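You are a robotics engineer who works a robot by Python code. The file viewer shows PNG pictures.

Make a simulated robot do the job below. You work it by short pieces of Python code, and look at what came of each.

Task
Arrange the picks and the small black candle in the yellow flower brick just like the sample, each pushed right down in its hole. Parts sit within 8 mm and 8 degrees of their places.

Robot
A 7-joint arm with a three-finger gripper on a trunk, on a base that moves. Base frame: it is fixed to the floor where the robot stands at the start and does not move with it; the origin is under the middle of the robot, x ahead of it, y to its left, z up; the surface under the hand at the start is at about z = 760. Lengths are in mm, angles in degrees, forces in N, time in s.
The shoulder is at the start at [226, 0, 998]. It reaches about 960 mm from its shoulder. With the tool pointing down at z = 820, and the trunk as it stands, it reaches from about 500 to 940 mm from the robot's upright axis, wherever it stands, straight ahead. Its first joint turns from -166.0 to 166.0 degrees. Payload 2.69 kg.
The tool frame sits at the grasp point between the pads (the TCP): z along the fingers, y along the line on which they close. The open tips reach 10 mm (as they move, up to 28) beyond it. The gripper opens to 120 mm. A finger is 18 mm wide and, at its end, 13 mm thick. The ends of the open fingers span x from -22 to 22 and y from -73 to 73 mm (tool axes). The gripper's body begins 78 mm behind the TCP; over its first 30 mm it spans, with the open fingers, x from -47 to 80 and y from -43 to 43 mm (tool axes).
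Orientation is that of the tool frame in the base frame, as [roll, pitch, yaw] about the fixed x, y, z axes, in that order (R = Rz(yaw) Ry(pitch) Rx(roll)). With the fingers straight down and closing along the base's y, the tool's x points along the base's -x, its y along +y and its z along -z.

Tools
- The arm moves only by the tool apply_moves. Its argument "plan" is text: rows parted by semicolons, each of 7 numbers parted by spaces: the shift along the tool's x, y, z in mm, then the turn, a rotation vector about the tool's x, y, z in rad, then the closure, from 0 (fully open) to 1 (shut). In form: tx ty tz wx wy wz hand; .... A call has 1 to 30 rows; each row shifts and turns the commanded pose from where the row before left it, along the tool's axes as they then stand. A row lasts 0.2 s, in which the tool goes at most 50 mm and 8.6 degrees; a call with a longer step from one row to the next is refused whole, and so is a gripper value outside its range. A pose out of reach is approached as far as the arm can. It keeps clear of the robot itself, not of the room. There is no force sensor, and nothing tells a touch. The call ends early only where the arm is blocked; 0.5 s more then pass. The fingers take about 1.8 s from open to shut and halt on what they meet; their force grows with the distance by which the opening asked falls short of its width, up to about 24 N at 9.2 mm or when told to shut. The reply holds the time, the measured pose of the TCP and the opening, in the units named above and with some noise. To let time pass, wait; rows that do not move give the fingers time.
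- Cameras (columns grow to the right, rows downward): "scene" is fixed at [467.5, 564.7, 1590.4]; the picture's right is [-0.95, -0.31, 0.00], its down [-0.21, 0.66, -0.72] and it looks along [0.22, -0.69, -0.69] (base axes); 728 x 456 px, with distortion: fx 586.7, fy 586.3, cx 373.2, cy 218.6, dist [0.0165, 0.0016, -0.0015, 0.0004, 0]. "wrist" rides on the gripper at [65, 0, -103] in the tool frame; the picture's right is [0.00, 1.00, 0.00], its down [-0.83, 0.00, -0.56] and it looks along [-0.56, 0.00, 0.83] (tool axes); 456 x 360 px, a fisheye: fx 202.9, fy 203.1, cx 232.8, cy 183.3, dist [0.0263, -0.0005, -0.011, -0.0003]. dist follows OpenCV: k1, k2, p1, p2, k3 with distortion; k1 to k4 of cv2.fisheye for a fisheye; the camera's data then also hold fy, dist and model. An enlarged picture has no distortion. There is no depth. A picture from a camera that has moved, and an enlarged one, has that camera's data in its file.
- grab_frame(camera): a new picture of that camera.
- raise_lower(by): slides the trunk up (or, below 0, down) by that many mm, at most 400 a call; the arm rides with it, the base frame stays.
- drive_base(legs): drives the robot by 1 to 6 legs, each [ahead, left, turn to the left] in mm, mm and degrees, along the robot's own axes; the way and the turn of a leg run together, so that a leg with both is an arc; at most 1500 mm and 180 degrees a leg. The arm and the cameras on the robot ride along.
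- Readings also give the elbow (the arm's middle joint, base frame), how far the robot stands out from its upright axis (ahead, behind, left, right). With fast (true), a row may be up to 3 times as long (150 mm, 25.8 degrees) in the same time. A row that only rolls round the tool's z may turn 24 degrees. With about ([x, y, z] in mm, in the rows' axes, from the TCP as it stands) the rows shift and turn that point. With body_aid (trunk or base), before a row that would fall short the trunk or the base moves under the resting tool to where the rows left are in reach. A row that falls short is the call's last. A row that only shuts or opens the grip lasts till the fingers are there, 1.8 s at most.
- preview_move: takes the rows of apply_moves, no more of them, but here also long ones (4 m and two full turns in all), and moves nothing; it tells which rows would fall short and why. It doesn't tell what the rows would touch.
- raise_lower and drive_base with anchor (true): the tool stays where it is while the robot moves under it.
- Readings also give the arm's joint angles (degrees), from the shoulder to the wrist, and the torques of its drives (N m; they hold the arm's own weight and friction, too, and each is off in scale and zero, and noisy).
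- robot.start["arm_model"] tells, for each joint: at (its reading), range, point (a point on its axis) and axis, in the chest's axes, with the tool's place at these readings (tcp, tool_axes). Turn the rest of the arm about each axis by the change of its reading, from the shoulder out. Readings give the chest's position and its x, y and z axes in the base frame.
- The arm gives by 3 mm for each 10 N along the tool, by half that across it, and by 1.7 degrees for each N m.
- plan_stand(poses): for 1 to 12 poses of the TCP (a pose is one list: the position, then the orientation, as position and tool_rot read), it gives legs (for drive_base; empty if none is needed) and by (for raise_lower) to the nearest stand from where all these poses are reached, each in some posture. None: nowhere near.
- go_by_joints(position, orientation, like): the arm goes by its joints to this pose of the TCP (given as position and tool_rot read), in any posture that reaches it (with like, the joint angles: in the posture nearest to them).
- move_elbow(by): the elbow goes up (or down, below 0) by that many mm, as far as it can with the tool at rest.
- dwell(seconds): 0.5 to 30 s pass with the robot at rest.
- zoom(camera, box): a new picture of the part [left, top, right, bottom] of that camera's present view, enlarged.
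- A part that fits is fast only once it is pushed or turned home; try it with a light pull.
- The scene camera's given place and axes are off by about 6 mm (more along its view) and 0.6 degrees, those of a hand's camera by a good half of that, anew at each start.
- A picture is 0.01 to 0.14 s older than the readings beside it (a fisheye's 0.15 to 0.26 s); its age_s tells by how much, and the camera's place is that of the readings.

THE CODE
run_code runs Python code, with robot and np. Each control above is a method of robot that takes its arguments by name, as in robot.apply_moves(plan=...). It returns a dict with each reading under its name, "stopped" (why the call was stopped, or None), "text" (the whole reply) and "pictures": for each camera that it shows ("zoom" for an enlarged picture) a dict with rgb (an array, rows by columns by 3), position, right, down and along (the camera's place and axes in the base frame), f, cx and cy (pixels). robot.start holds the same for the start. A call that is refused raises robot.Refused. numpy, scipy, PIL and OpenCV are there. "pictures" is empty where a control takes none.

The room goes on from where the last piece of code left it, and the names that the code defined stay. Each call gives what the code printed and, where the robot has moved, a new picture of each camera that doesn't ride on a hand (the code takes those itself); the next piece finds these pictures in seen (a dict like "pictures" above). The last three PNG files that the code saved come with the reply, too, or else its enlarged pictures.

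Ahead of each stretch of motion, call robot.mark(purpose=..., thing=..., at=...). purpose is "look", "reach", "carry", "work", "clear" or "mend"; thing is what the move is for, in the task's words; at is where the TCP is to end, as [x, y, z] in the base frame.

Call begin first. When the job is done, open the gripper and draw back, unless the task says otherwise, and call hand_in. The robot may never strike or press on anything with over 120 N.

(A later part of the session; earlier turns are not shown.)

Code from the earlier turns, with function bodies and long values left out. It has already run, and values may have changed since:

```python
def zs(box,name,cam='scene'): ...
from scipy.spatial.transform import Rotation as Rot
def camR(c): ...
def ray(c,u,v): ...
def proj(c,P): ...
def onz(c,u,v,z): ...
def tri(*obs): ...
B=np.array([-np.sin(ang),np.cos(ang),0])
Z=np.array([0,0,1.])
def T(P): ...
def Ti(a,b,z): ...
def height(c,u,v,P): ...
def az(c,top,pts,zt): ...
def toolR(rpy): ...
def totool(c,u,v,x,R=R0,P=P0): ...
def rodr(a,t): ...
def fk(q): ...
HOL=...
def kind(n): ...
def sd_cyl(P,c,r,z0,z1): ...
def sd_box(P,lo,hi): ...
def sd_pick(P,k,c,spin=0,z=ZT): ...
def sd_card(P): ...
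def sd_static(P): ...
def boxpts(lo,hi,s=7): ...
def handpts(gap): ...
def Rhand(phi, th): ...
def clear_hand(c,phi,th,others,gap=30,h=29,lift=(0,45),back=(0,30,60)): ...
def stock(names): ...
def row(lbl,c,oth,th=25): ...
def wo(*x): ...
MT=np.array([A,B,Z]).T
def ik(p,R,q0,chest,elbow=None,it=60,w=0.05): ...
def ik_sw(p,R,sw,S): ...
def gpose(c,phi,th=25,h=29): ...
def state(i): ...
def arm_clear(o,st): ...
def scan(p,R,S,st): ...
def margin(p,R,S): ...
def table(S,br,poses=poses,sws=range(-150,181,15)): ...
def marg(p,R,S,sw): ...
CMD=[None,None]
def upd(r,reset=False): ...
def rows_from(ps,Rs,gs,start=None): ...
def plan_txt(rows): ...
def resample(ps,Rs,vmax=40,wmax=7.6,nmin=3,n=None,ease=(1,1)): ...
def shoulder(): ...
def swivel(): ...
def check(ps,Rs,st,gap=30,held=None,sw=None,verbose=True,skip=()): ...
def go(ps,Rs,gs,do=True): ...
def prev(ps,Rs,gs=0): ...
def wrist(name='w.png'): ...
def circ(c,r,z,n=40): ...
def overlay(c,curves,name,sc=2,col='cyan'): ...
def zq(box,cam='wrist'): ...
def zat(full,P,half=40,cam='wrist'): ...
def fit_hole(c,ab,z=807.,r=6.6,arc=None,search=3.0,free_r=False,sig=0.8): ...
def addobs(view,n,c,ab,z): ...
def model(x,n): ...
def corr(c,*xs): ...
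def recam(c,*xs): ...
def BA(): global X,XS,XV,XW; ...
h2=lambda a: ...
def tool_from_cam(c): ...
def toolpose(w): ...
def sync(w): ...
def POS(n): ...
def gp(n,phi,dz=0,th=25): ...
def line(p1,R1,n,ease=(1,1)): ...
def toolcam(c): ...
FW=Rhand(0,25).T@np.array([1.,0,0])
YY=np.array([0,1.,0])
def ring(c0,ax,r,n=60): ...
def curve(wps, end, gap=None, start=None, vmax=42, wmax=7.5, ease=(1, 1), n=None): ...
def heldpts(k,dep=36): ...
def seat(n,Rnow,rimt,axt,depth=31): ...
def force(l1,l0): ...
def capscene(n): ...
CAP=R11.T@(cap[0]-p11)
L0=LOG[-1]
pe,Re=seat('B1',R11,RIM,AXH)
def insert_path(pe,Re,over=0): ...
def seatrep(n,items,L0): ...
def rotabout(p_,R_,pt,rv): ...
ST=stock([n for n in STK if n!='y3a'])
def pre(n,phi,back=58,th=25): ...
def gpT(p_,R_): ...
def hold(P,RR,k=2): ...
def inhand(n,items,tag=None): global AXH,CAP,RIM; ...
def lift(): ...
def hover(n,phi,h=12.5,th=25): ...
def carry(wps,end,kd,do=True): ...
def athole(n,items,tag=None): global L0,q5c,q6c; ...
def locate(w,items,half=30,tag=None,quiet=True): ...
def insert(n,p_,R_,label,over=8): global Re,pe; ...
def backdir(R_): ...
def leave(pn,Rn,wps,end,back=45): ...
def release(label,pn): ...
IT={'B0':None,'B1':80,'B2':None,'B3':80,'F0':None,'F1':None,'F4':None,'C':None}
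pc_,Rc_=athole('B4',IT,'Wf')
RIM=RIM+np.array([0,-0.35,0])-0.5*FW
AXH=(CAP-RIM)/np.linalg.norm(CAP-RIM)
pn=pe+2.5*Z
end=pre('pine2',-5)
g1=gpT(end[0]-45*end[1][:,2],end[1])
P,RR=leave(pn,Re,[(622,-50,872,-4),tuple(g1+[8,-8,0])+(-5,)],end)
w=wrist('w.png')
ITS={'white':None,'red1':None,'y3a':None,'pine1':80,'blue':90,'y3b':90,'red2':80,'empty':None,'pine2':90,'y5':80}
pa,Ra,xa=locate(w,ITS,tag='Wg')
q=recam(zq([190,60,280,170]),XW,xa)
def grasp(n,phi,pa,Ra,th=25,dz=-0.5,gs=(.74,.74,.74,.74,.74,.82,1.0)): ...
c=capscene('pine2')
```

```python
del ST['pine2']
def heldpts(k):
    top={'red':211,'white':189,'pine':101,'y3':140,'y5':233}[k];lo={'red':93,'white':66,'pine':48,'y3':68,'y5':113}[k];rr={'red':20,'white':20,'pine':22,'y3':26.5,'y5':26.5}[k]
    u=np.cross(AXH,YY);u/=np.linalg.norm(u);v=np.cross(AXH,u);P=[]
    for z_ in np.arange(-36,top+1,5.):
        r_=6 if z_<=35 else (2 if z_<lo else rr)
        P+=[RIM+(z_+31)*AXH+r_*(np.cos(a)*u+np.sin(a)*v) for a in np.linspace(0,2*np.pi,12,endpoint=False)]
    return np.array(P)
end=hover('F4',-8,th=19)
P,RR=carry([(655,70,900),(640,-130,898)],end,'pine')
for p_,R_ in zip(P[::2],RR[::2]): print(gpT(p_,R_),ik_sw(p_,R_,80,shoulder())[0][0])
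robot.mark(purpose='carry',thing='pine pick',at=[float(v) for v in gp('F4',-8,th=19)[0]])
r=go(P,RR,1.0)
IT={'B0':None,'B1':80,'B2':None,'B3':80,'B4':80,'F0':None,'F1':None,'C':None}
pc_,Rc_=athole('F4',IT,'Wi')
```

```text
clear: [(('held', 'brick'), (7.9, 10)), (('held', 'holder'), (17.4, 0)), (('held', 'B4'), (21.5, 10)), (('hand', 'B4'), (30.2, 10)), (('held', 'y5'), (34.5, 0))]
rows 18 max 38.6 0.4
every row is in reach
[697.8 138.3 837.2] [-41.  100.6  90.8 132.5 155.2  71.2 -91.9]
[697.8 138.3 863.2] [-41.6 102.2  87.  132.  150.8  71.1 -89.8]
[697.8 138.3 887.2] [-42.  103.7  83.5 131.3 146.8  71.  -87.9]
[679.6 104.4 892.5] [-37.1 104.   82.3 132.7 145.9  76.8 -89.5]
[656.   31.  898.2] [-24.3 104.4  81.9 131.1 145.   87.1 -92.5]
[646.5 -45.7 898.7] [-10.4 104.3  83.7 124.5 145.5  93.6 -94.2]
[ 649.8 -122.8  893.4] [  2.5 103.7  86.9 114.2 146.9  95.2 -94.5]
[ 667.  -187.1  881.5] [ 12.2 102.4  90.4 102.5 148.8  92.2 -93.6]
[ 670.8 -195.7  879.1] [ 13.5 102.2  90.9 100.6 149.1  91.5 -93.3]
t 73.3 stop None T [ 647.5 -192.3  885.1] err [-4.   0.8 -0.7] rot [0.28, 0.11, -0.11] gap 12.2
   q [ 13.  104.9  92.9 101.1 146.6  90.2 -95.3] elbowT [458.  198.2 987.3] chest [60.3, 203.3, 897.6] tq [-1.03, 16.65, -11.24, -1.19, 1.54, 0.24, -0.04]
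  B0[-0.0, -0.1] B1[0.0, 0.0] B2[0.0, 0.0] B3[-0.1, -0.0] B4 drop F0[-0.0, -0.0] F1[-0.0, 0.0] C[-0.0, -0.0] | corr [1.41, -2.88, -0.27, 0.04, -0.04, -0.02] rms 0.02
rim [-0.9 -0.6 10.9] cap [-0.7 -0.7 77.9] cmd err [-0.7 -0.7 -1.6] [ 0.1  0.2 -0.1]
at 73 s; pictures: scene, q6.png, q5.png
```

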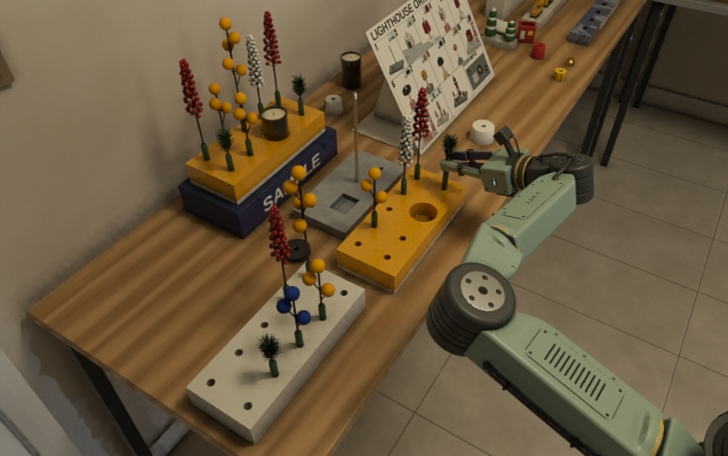

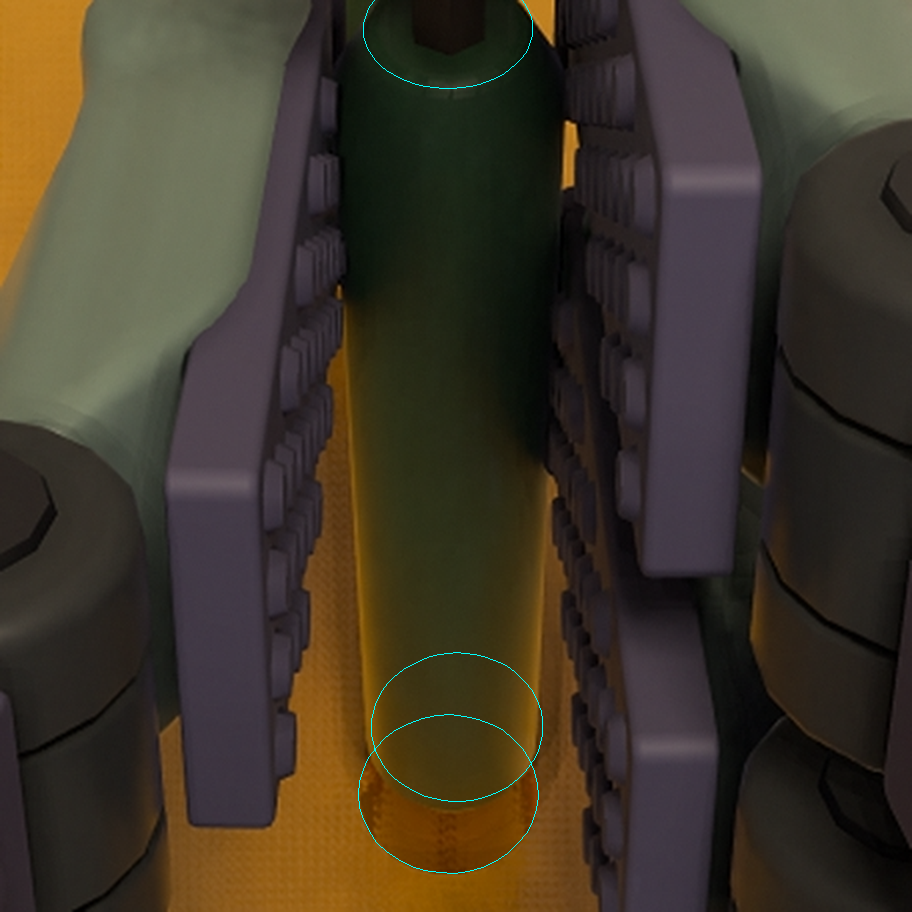

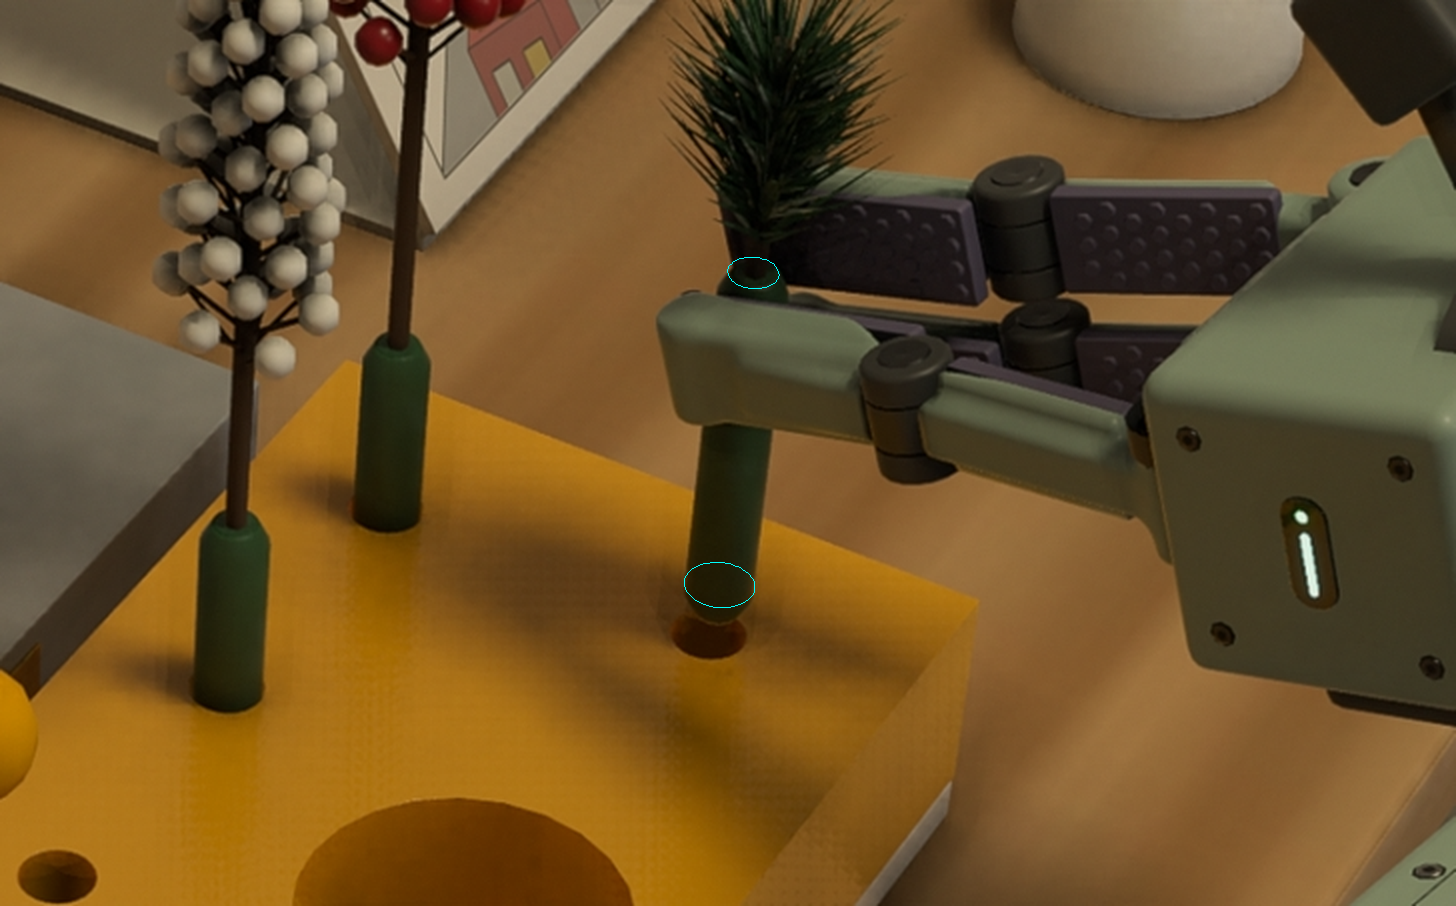

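```python
def trim():
    global RIM,AXH
    RIM=RIM+np.array([0,-0.3,0])-0.45*FW;AXH=(CAP-RIM)/np.linalg.norm(CAP-RIM)
trim()
r=insert('F4',pc_,Rc_,'pine pick',over=6)
pd_,Rd_=seatrep('F4',IT,L0)
ST['F4']=('pine',HOL['F4'],0)
pn=pe+1.8*Z
end=pre('y5',16);g1=gpT(end[0]-60*end[1][:,2],end[1])
P,RR=leave(pn,Re,[(605,-60,868,0,22),tuple(g1+[0,-8,0])+(14,25)],end,back=35)
for p_,R_ in zip(P[::2],RR[::2]): print(gpT(p_,R_),ik_sw(p_,R_,80,shoulder())[0][0])
```

```text
t 75.4 stop None T [ 647.5 -190.7  843. ] err [-4.1  2.4  6.3] rot [0.13, -0.89, 0.21] gap 12.2
   q [ 13.5 101.4  96.9 102.2 152.1  90.5 -99.2] elbowT [460.7 195.6 964.3] chest [59.8, 203.8, 897.9] tq [0.21, 11.36, -6.16, -0.32, -0.44, -0.86, -0.1]
  B0[0.0, -0.0] B1[-0.0, -0.0] B2[0.1, 0.0] B3[-0.0, -0.0] B4 drop F0 drop F1[-0.1, -0.0] C[0.0, -0.0] | corr [1.16, -2.29, 1.07, -0.02, 0.02, 0.1] rms 0.02
cap [-0.9 -0.  36.9] rim [  0.   -0.  -30.1] cmd err [-0.9 -0.1  6.1] rot [ 0.  -0.8  0.1]
force (array([  2.4,  -3.4, -10.3]), array([ 0.4,  0.3,  1.2,  0.2,  0.1,  0. , -0.1]))
clear: [(('hand', 'F4'), (-2.3, 0)), (('hand', 'brick'), (6.6, 0)), (('hand', 'holder'), (27.0, 12))]
rows 15 max 36.7 3.1
every row is in reach
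[ 664.1 -194.8  839.8] [ 13.6  99.4  94.2 102.5 152.8  91.8 -96.9]
[ 620.8 -171.5  853.2] [ 11.6 101.2  91.3 110.7 148.7  99.1 -98.8]
[609.2 -99.  863.5] [   3.2  102.7   87.9  120.1  144.4  104.5 -100.8]
[621.  -25.4 871.7] [  -6.2  103.6   85.1  125.   141.1  105.9 -101.1]
[647.   44.5 878.4] [-15.1 104.4  83.2 125.8 138.7 104.3 -99.9]
[690.3 103.7 871.8] [-21.6 104.2  84.6 121.9 139.3  99.4 -97.8]
[719.5 122.4 859.7] [-22.6 103.3  87.  118.  141.2  95.9 -96.8]
[719.5 122.4 859.7] [-22.6 103.3  87.  118.  141.2  95.9 -96.8]
at 75 s; pictures: scene, q6.png, q5.png
```

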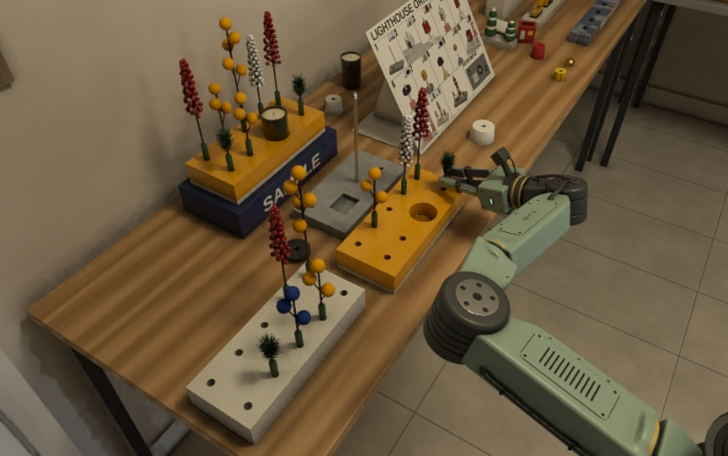

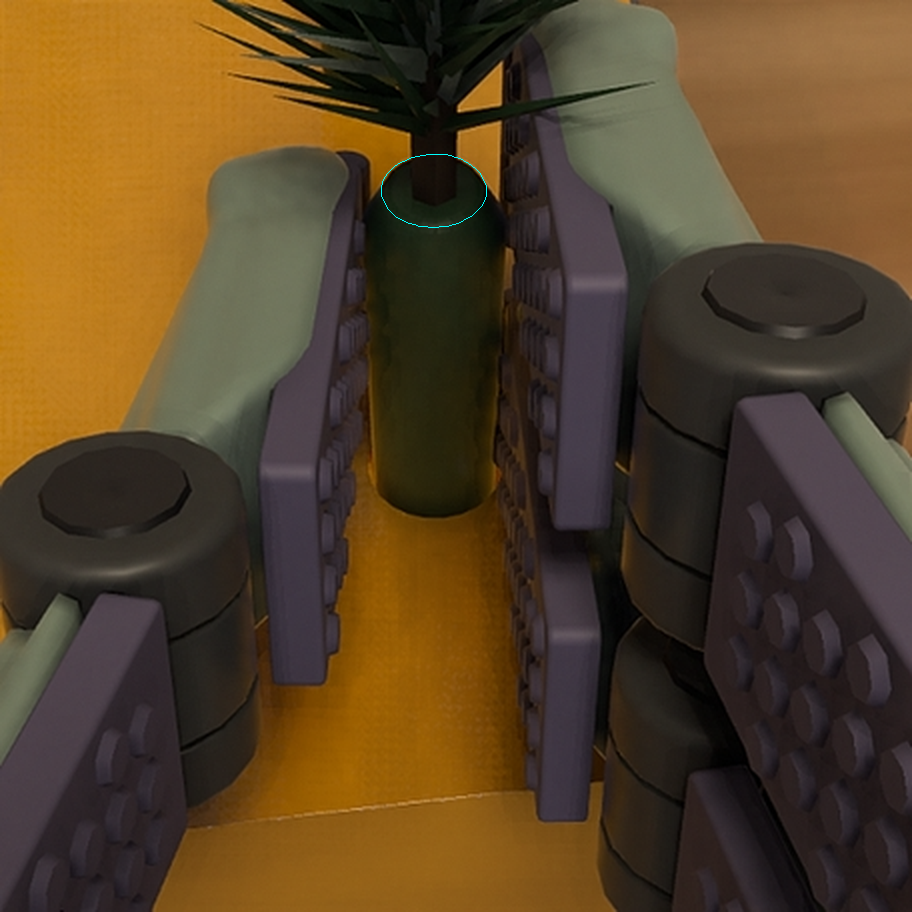

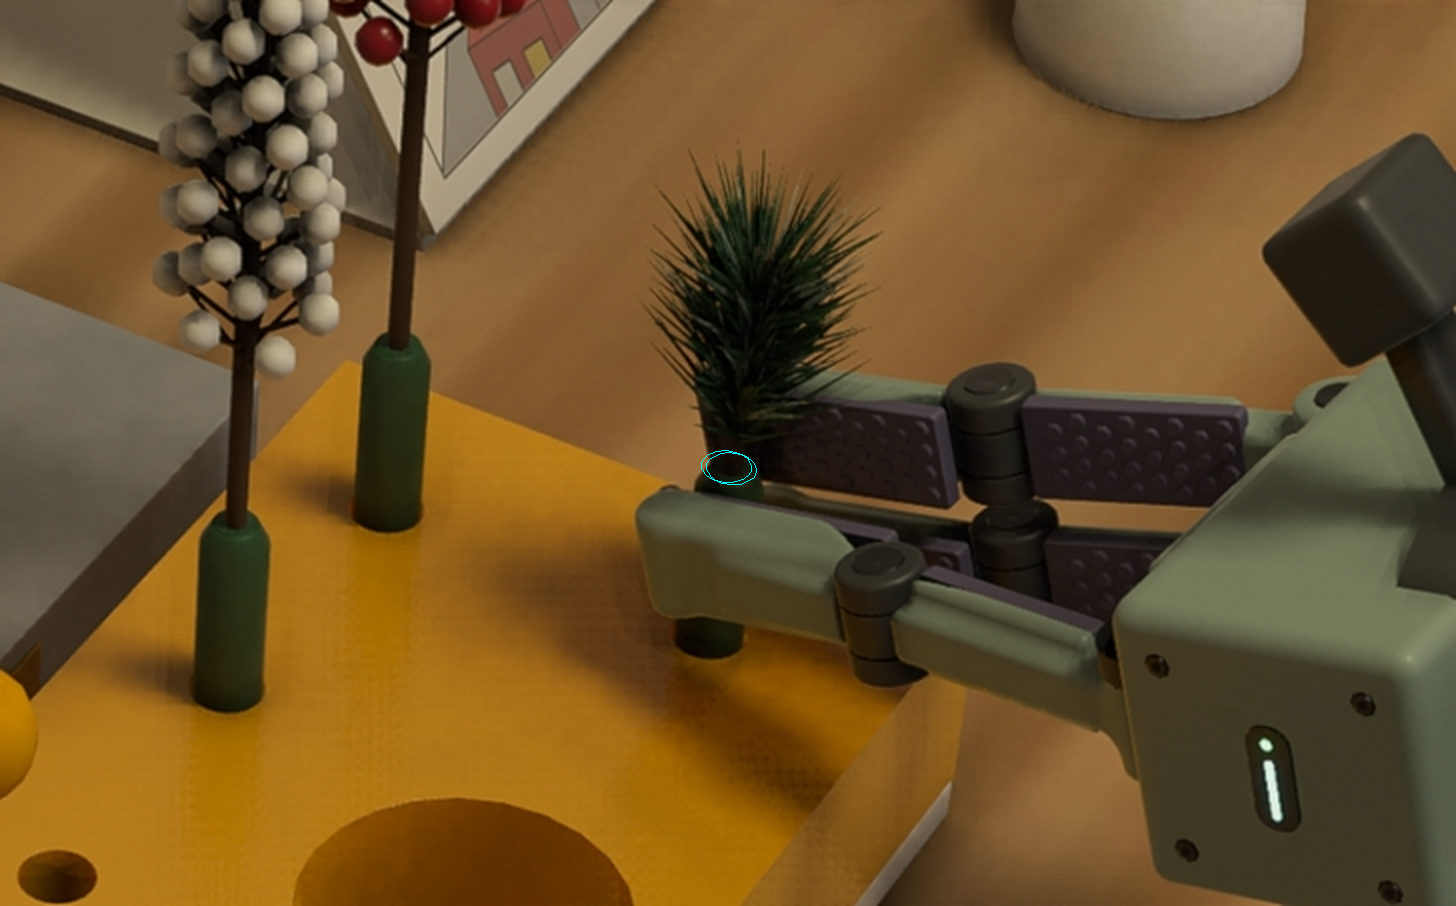

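```python
def release(label,pn,g=0.74):
    robot.mark(purpose='clear',thing=label,at=[float(v) for v in pn+40*backdir(Re)])
    return go([pn,pn],[Re]*2,[1.0,g])
r=release('pine pick',pn,0.66)
robot.mark(purpose='reach',thing='tall yellow five-ball pick',at=[float(v) for v in gp('y5',16)[0]])
gs=np.interp(np.arange(len(P)),[3,9],[.66,.74])
r=go(P,RR,gs)
w=wrist('w.png')
ITS={'white':None,'red1':None,'y3a':None,'pine1':80,'blue':90,'y3b':90,'red2':80,'empty':None,'pine2':None,'y5':90}
pa,Ra,xa=locate(w,ITS,tag='Wj')
print('cmd err',T(pa-CMD[0]),MT.T@np.degrees(Rot.from_matrix(Ra@CMD[1].T).as_rotvec()))
c=capscene('F4');overlay(c,[circ(POS(k),4.2,POS(k)[2]+37) for k in('F4','B4','B3')],'q5.png',2)
```

```text
t 76.3 stop None T [ 648.7 -192.9  843.6] err [-2.9  0.2 -0.9] rot [0.32, -0.11, 0.09] gap 40.9
   q [ 13.6 101.7  96.3 101.9 151.   90.4 -98.6] elbowT [463.  194.4 965.3] chest [60.3, 203.3, 897.6] tq [-1.01, 17.43, -10.8, -1.09, 1.42, 0.48, -0.02]
t 79.6 stop None T [699.3 118.7 869.8] err [-2.4  1.4  1.4] rot [0.15, -0.06, -0.23] gap 31.0
   q [-23.5 106.9  88.9 118.8 139.   93.8 -99.4] elbowT [ 406.3  409.  1003.5] chest [60.4, 204.1, 897.5] tq [-1.33, 14.53, -10.74, -1.86, 1.32, 0.41, 0.01]
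  white[0.0, -0.0] red1[0.0, -0.0] y3a[-0.0, -0.1] pine1[0.0, 0.0] blue[-0.0, -0.0] y3b[-0.0, 0.0] red2[-0.0, 0.0] empty[-0.0, 0.0] pine2[-0.0, -0.0] y5[-0.0, -0.0] | corr [1.42, -0.57, -0.06, -0.0, -0.07, -0.1] rms 0.01
cmd err [0.2 1.9 0.6] [-0.1 -0.2  0. ]
at 80 s; pictures: scene, w.png, q5.png
```

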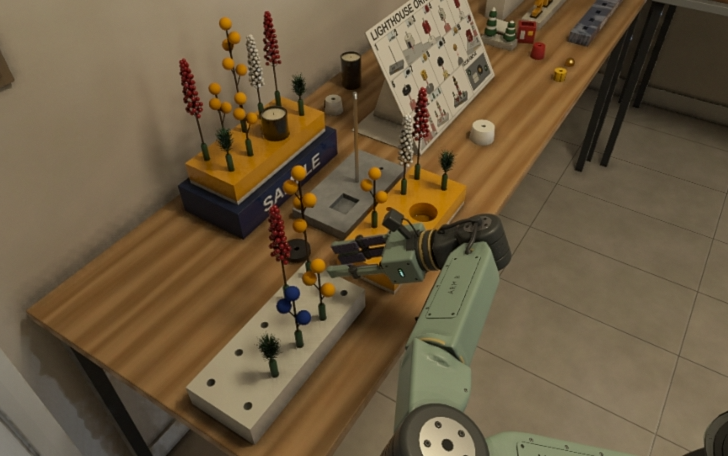

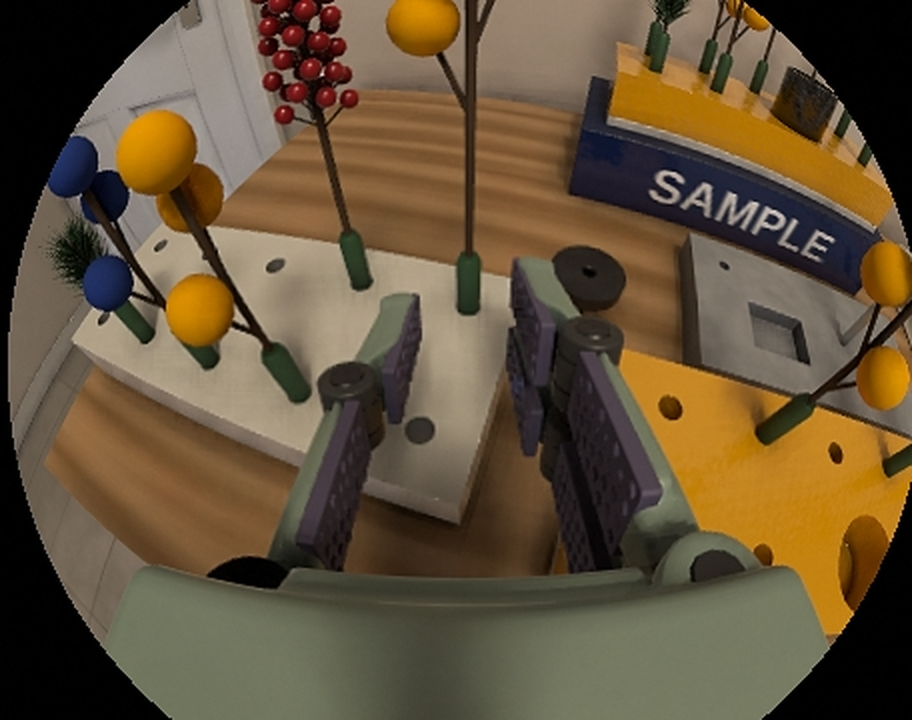

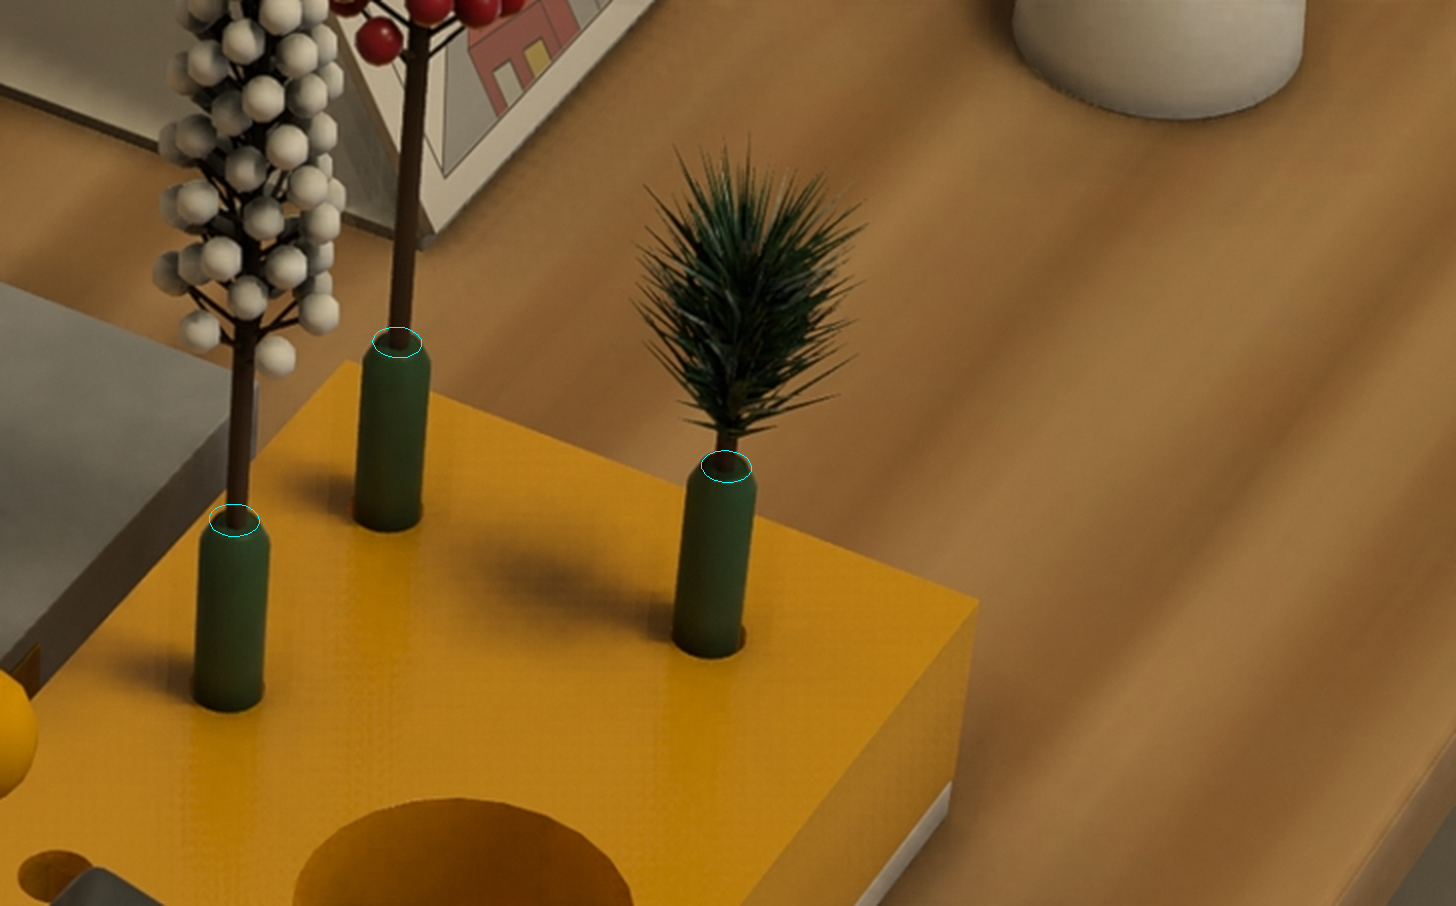

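```python
r=grasp('y5',16,pa,Ra)
pb,Rb=inhand('y5',{k:v for k,v in ITS.items() if k!='y5'},'Wk');trim()
del ST['y5']
g0=gpT(CMD[0],CMD[1]);d_=Rhand(16,0)[:,2]
end=hover('B2',-12)
P,RR=carry([tuple(g0-75*d_+[0,0,62])+(14,),(650,20,898,0),(640,-72,895,-12)],end,'y5')
for p_,R_ in zip(P[::2],RR[::2]): print(gpT(p_,R_),ik_sw(p_,R_,80,shoulder())[0][0])
```

```text
t 82.1 stop None T [748.9 130.6 842.2] err [-3.3 -1.2  0.3] rot [0.26, -0.14, -0.15] gap 12.2
   q [-22.4 103.9  93.1 111.1 143.4  87.3 -97.1] elbowT [416.6 406.9 980.5] chest [60.4, 204.1, 897.5] tq [-0.96, 15.99, -10.95, -1.47, 1.41, 0.37, -0.02]
  white[0.0, 0.0] red1[0.0, 0.0] y3a drop pine1 drop blue[-0.1, 0.0] y3b[-0.0, -0.0] red2[-0.0, 0.0] empty[-0.0, -0.1] pine2[0.0, 0.0] | corr [0.13, -1.57, 0.64, 0.01, -0.01, -0.11] rms 0.03
cmd err [-0.2 -0.6  0.1] [ 0.  -0.3  0. ]
rim,cap in tool [-51.   -0.6  44.3] [ 9.9 -0.6 16.3]
clear: [(('held', 'brick'), (7.9, 9)), (('held', 'B3'), (14.6, 9)), (('hand', 'B3'), (14.9, 8)), (('held', 'holder'), (17.0, 0)), (('hand', 'B1'), (20.9, 9)), (('held', 'red2'), (22.8, 0)), (('hand', 'red2'), (23.9, 0)), (('held', 'B1'), (32.0, 9))]
rows 17 max 41.8 5.8
every row is in reach
[770.1 136.9 837.2] [-22.1 101.5  90.9 110.4 144.5  88.5 -94.6]
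[770.1 136.9 863.2] [-22.3 103.3  88.3 109.7 141.9  88.8 -92.6]
[770.1 136.9 887.2] [-22.5 104.9  86.  108.8 139.6  89.1 -90.8]
[731.2 122.  891.4] [-23.4 105.4  83.8 115.6 138.5  93.2 -92.8]
[671.8  63.7 896.7] [-20.8 105.8  80.6 124.1 136.7  96.3 -94.3]
[645.8 -19.2 896.7] [-14.2 105.8  80.6 124.5 137.1  92.2 -92.4]
[694.8 -76.3 886. ] [ -8.7 104.8  85.2 113.5 140.1  80.6 -87.3]
[735.2 -84.4 879.2] [ -6.8 104.1  87.7 106.2 141.1  75.1 -84.8]
[735.2 -84.4 879.2] [ -6.8 104.1  87.7 106.2 141.1  75.1 -84.8]
at 82 s; pictures: scene, q6.png
```

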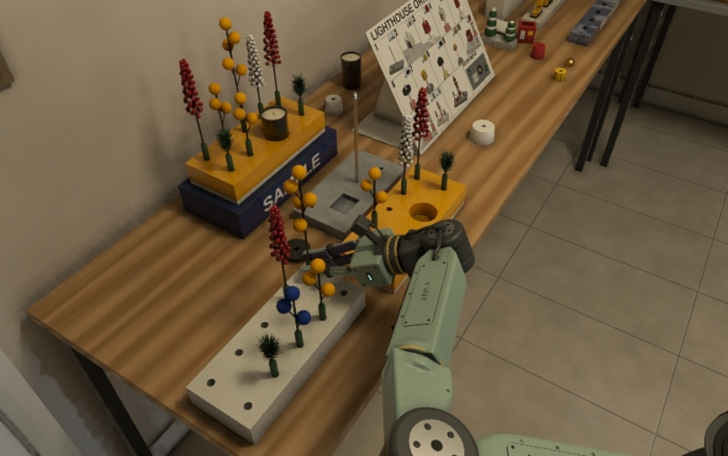

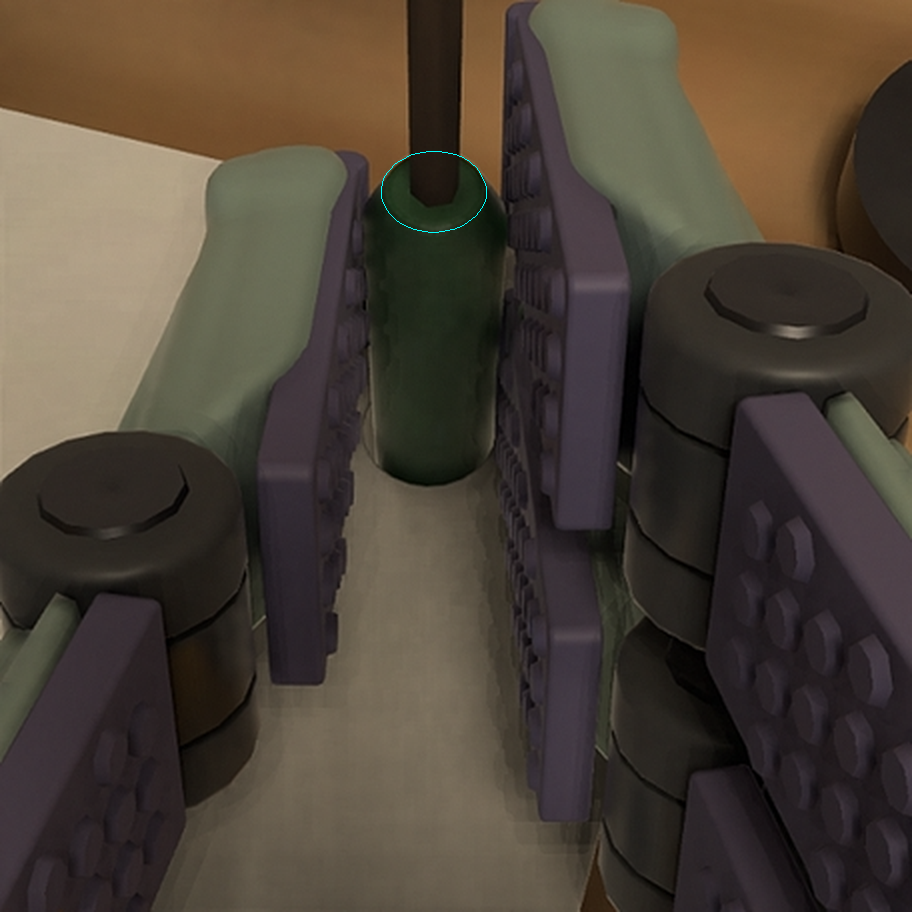

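```python
def carry(wps,end,kd,vmax=42):
    Pl,Rl=lift()
    P,RR=curve(wps,end,start=(Pl[-1],Rl[-1]),vmax=vmax)
    check(P,RR,ST,gap=12,held=heldpts(kd),sw=85)
    P,RR=hold(np.vstack([Pl,P]),np.vstack([Rl,RR]),2)
    prev(P,RR,1)
    return P,RR
end=hover('B2',-12,h=13.5);end=(end[0]+1.2*B,end[1])
P,RR=carry([tuple(g0-75*d_+[0,0,62])+(14,),(650,20,898,0),(640,-70,895,-12)],end,'y5',vmax=32)
robot.mark(purpose='carry',thing='tall yellow five-ball pick',at=[float(v) for v in gp('B2',-12)[0]])
r=go(P,RR,1.0)
IT={'B0':None,'B1':80,'B3':80,'B4':80,'F0':None,'F1':None,'F4':80,'C':None}
pc_,Rc_=athole('B2',IT,'Wl')
```

```text
clear: [(('held', 'brick'), (8.9, 12)), (('held', 'B3'), (15.8, 12)), (('hand', 'B3'), (15.9, 11)), (('held', 'holder'), (16.7, 0)), (('hand', 'B1'), (19.7, 12)), (('held', 'red2'), (21.8, 0)), (('hand', 'red2'), (22.9, 0)), (('held', 'B1'), (31.9, 11))]
rows 20 max 30.3 4.2
every row is in reach
t 86.3 stop None T [714.6 -78.5 886.7] err [-2.3  0.8 -1.9] rot [0.01, -0.1, -0.15] gap 12.2
   q [ -7.6 105.5  88.7 106.7 140.6  74.1 -86.1] elbowT [447.1 323.3 995.5] chest [60.1, 203.6, 899.4] tq [-0.53, 15.65, -11.54, -1.85, 1.43, 0.0, 0.01]
  B0[0.0, 0.0] B1 drop B3 drop B4[0.0, -0.0] F0 drop F1 drop F4[0.0, -0.0] C drop | corr [0.12, -1.33, 1.69, 0.06, 0.01, -0.01] rms 0.0
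rim [ 1.5  0.1 12.9] cap [ 1.6  0.3 79.9] cmd err [ 1.6 -0.9 -0.6] [-0.2  0.  -0. ]
at 86 s; pictures: scene, q6.png, q5.png
```

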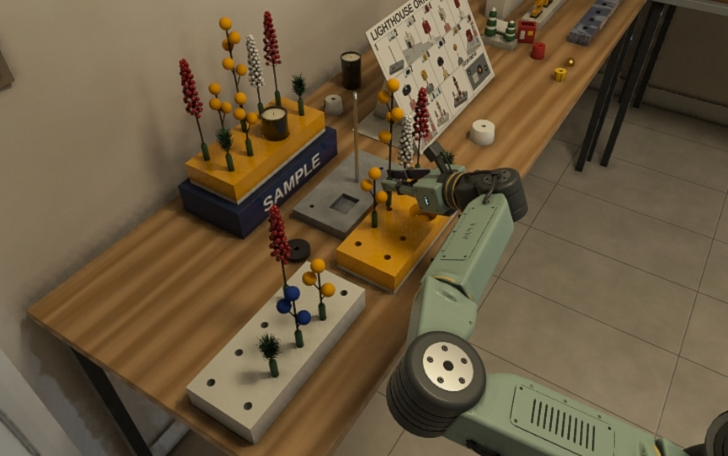

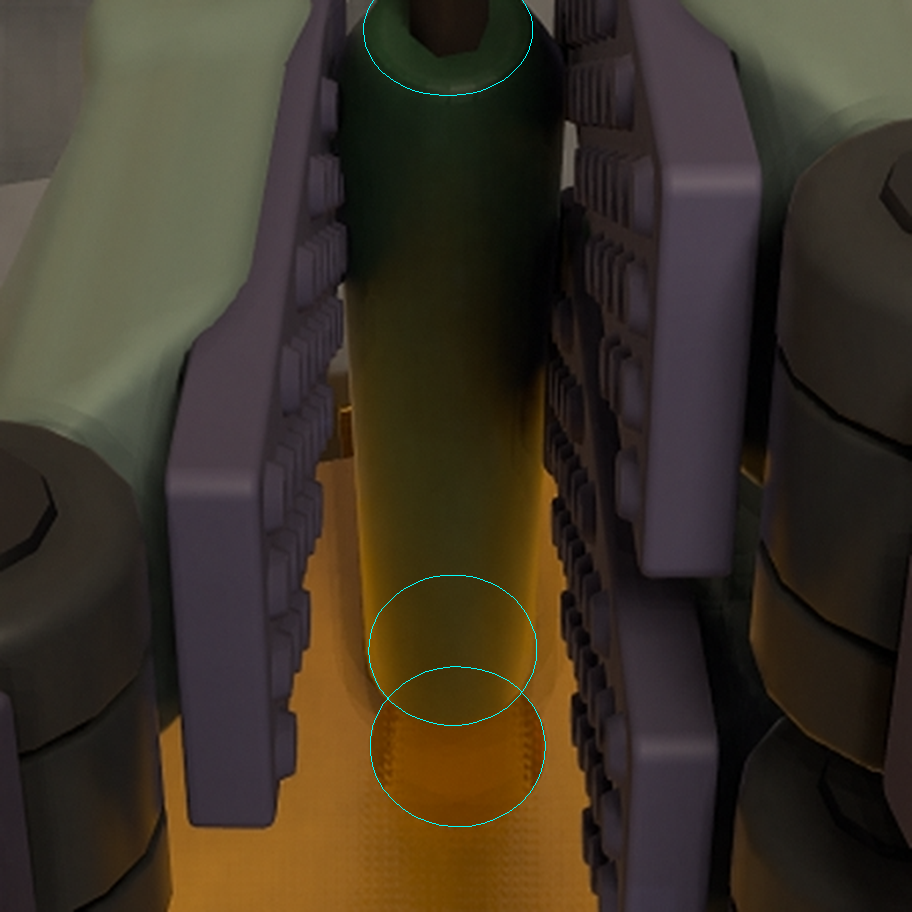

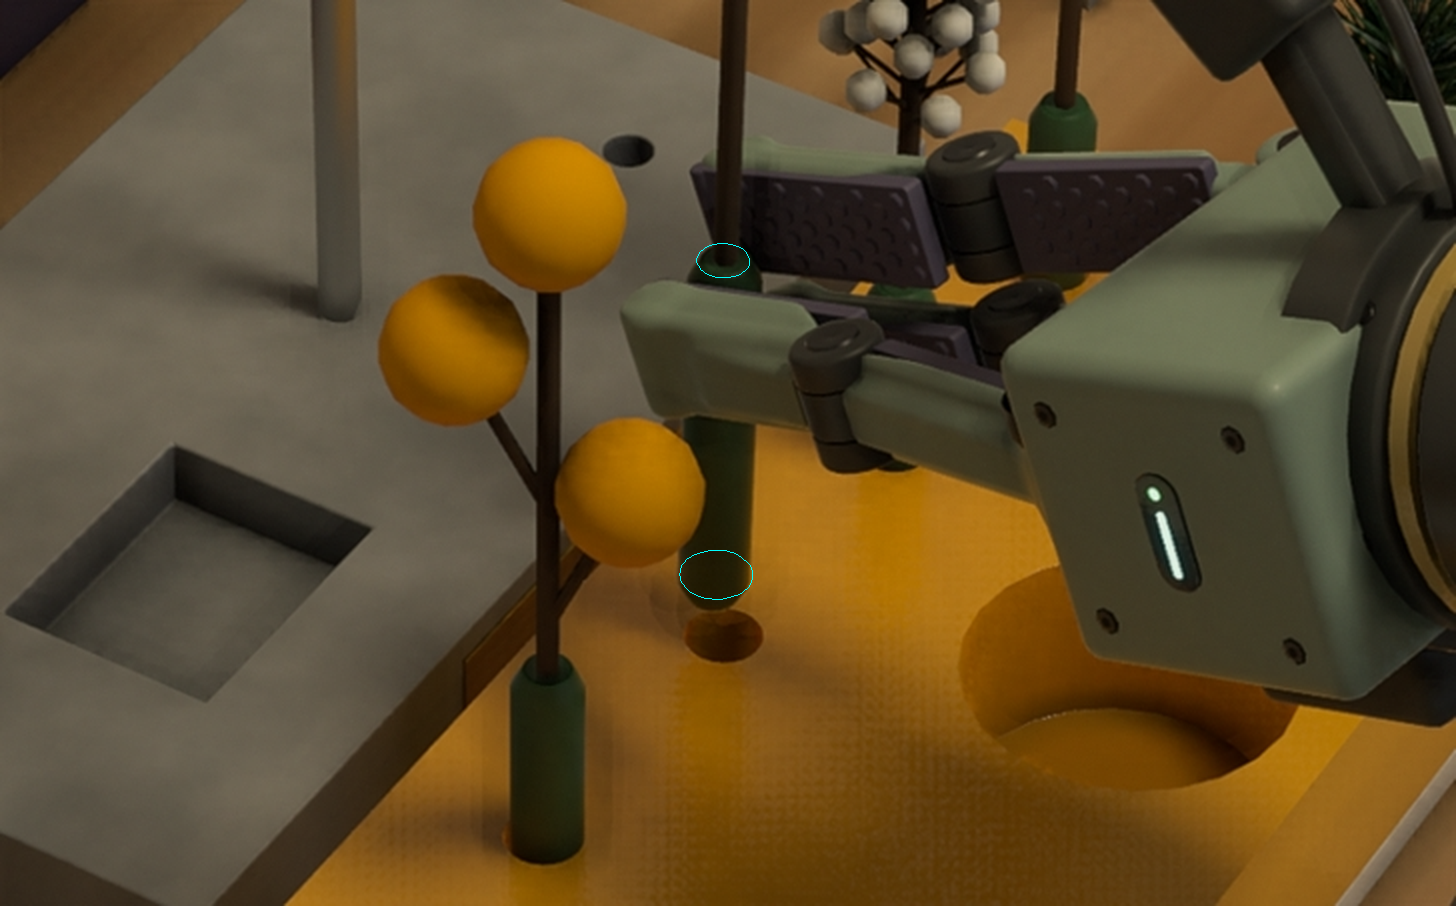

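```python
r=insert('B2',pc_,Rc_,'tall yellow five-ball pick',over=6)
pd_,Rd_=seatrep('B2',IT,L0)
ST['B2']=('y5',HOL['B2'],-28)
pn=pe+2.0*Z
end=pre('y3b',-5,back=62);g1=gpT(end[0]-35*end[1][:,2],end[1])
P,RR=leave(pn,Re,[(630,40,870,-9),tuple(g1+[8,-8,0])+(-5,)],end,back=50)
for p_,R_ in zip(P[::2],RR[::2]): print(gpT(p_,R_),ik_sw(p_,R_,80,shoulder())[0][0])
```

```text
t 88.6 stop None T [712.9 -80.6 843.4] err [-4.  -0.1  4.8] rot [0.24, -0.76, 0.0] gap 12.2
   q [ -7.  102.4  93.2 108.3 146.4  74.1 -90. ] elbowT [452.6 322.3 976.1] chest [59.6, 203.9, 899.5] tq [-0.79, 11.54, -6.37, -0.3, -0.67, 0.14, 0.0]
  B0[0.0, -0.0] B1[-0.1, -0.0] B3[-0.0, 0.1] B4[0.0, -0.0] F0[0.0, 0.0] F1 drop F4[-0.0, -0.0] C drop | corr [1.22, -1.28, 0.37, 0.08, -0.06, 0.03] rms 0.02
cap [-0.5 -0.6 36.7] rim [  0.3  -0.5 -30.3] cmd err [-0.5 -0.6  6. ] rot [ 0.  -0.7  0. ]
force (array([-1.3,  1. , -9. ]), array([-0. ,  0.3,  0.5,  0.3,  0.1, -0. , -0. ]))
clear: [(('hand', 'brick'), (7.0, 0)), (('hand', 'B2'), (9.4, 0)), (('hand', 'B3'), (15.5, 0)), (('hand', 'y3b'), (19.4, 11)), (('hand', 'B1'), (19.8, 0)), (('hand', 'blue'), (32.9, 11))]
rows 14 max 36.5 0.9
every row is in reach
[728.6 -83.  840. ] [ -7.  101.3  91.3 108.7 145.8  75.2 -88.5]
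[680.5 -65.2 853.4] [-10.5 102.6  88.2 118.2 144.   81.4 -90.8]
[644.4  -4.1 864.9] [-20.4 103.7  84.  129.4 141.3  84.5 -91.9]
[629.8  67.7 870.6] [-33.1 104.1  80.6 137.1 139.2  82.  -90.7]
[623.8 140.9 873.6] [-47.2 104.2  78.2 141.7 137.4  75.3 -87.6]
[636.  201.7 865.8] [-57.6 103.9  79.7 141.3 138.1  66.4 -83.8]
[643.  205.4 861.4] [-57.5 103.6  80.9 140.3 139.   65.4 -83.5]
at 89 s; pictures: scene, q6.png, q5.png
```

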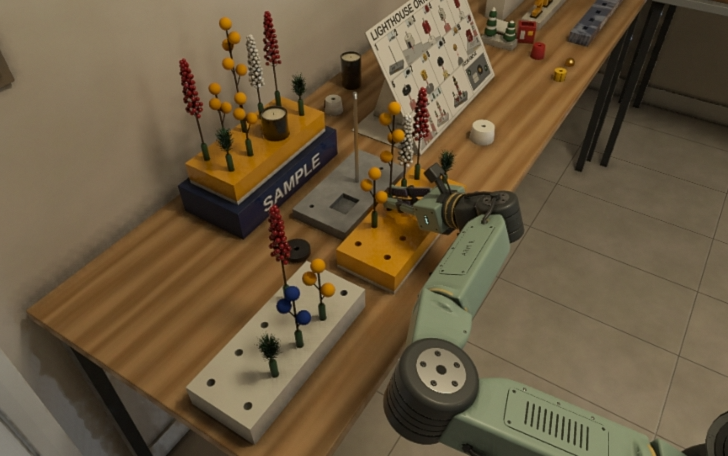

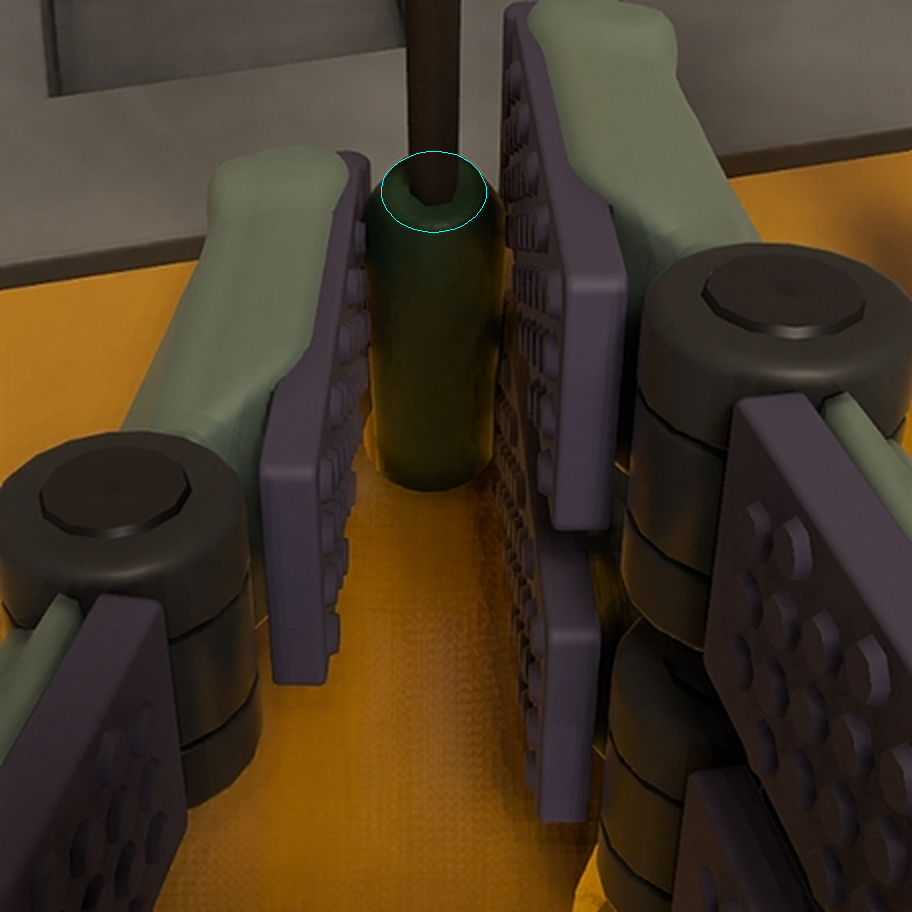

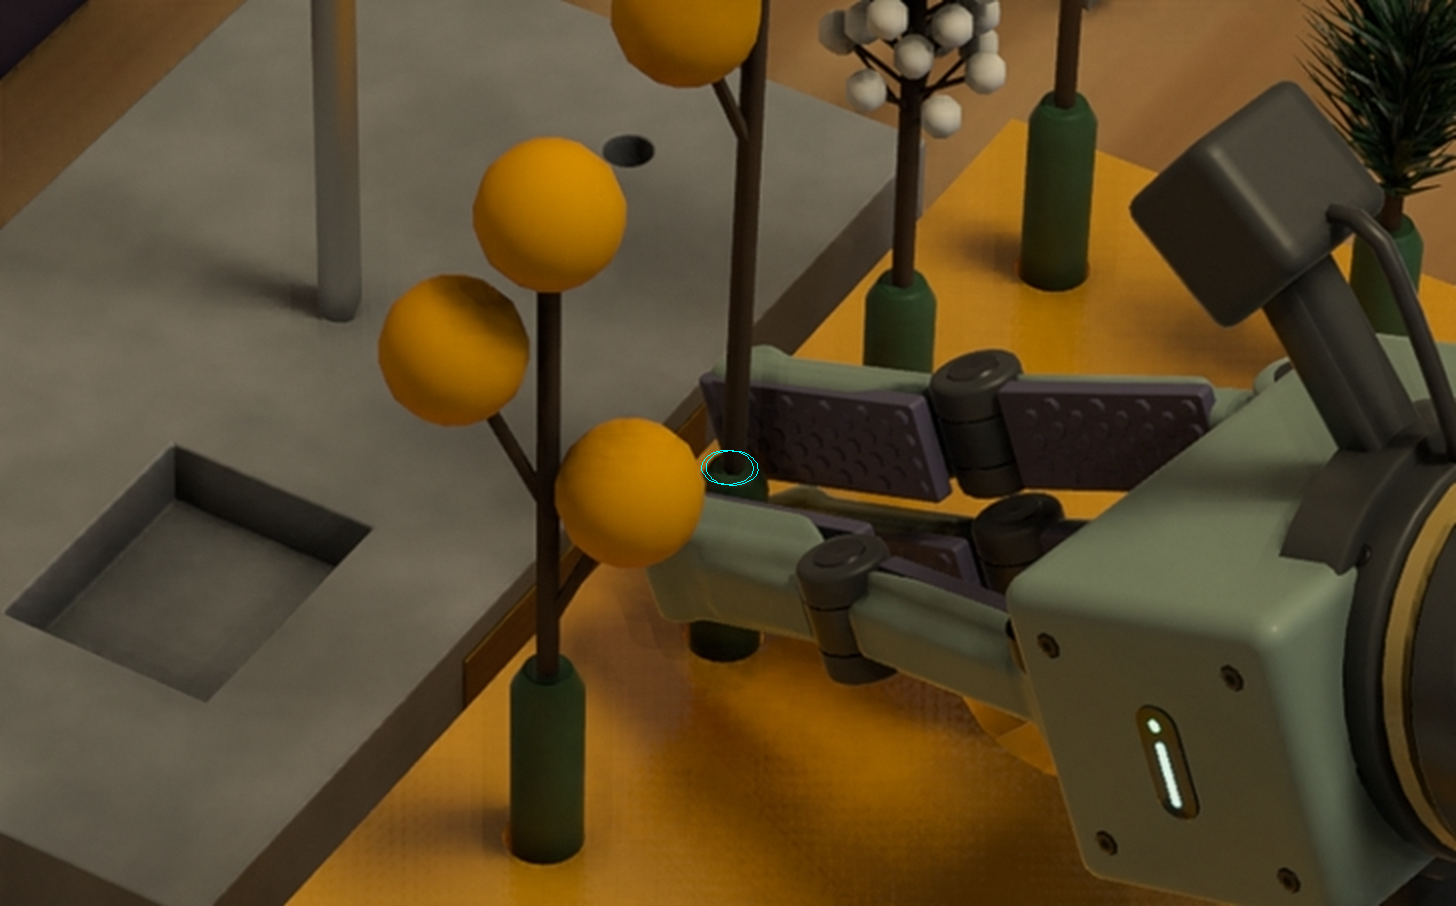

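```python
r=release('tall yellow five-ball pick',pn)
robot.mark(purpose='reach',thing='second yellow three-ball pick',at=[float(v) for v in gp('y3b',-5)[0]])
r=go(P,RR,0.74)
w=wrist('w.png')
ITS={'white':None,'red1':None,'y3a':None,'pine1':80,'blue':90,'y3b':90,'red2':80,'empty':None,'pine2':None,'y5':None}
pa,Ra,xa=locate(w,ITS,tag='Wm')
print('cmd err',T(pa-CMD[0]),MT.T@np.degrees(Rot.from_matrix(Ra@CMD[1].T).as_rotvec()))
c=recam(zq([345,80,475,245],'scene'),XS);overlay(c,[circ(POS(k),4.2,POS(k)[2]+37) for k in('F4','B4','B3','B2','B1')],'q5.png',2)
```

```text
t 89.5 stop None T [714.8 -79.8 846.5] err [-2.1  0.7 -0.1] rot [0.5, -0.0, -0.02] gap 30.6
   q [ -7.  102.8  92.6 107.9 145.   74.  -89.1] elbowT [450.8 320.2 976.6] chest [60.1, 203.6, 899.3] tq [-0.84, 16.25, -11.3, -1.4, 1.22, 0.13, 0.02]
t 92.7 stop None T [620.2 208.9 871.6] err [-4.3  1.9  1.5] rot [0.37, -0.14, 0.02] gap 30.6
   q [-58.1 101.1  79.3 140.9 138.6  67.4 -80.8] elbowT [258.8 553.8 971.1] chest [60.6, 203.2, 897.7] tq [-0.15, 11.14, -9.71, -1.38, 1.3, -0.12, -0.01]
  white drop red1[-0.0, -0.0] y3a[0.0, 0.0] pine1[-0.0, -0.0] blue[-0.0, 0.0] y3b[0.0, 0.0] red2[0.2, 0.1] empty[-0.1, -0.0] pine2[-0.0, -0.0] y5[0.0, 0.0] | corr [0.55, -1.04, 0.51, 0.1, -0.01, 0.03] rms 0.04
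cmd err [-1.3  2.   1.4] [ 0.2 -0.2  0.1]
at 93 s; pictures: scene, w.png, q5.png
```

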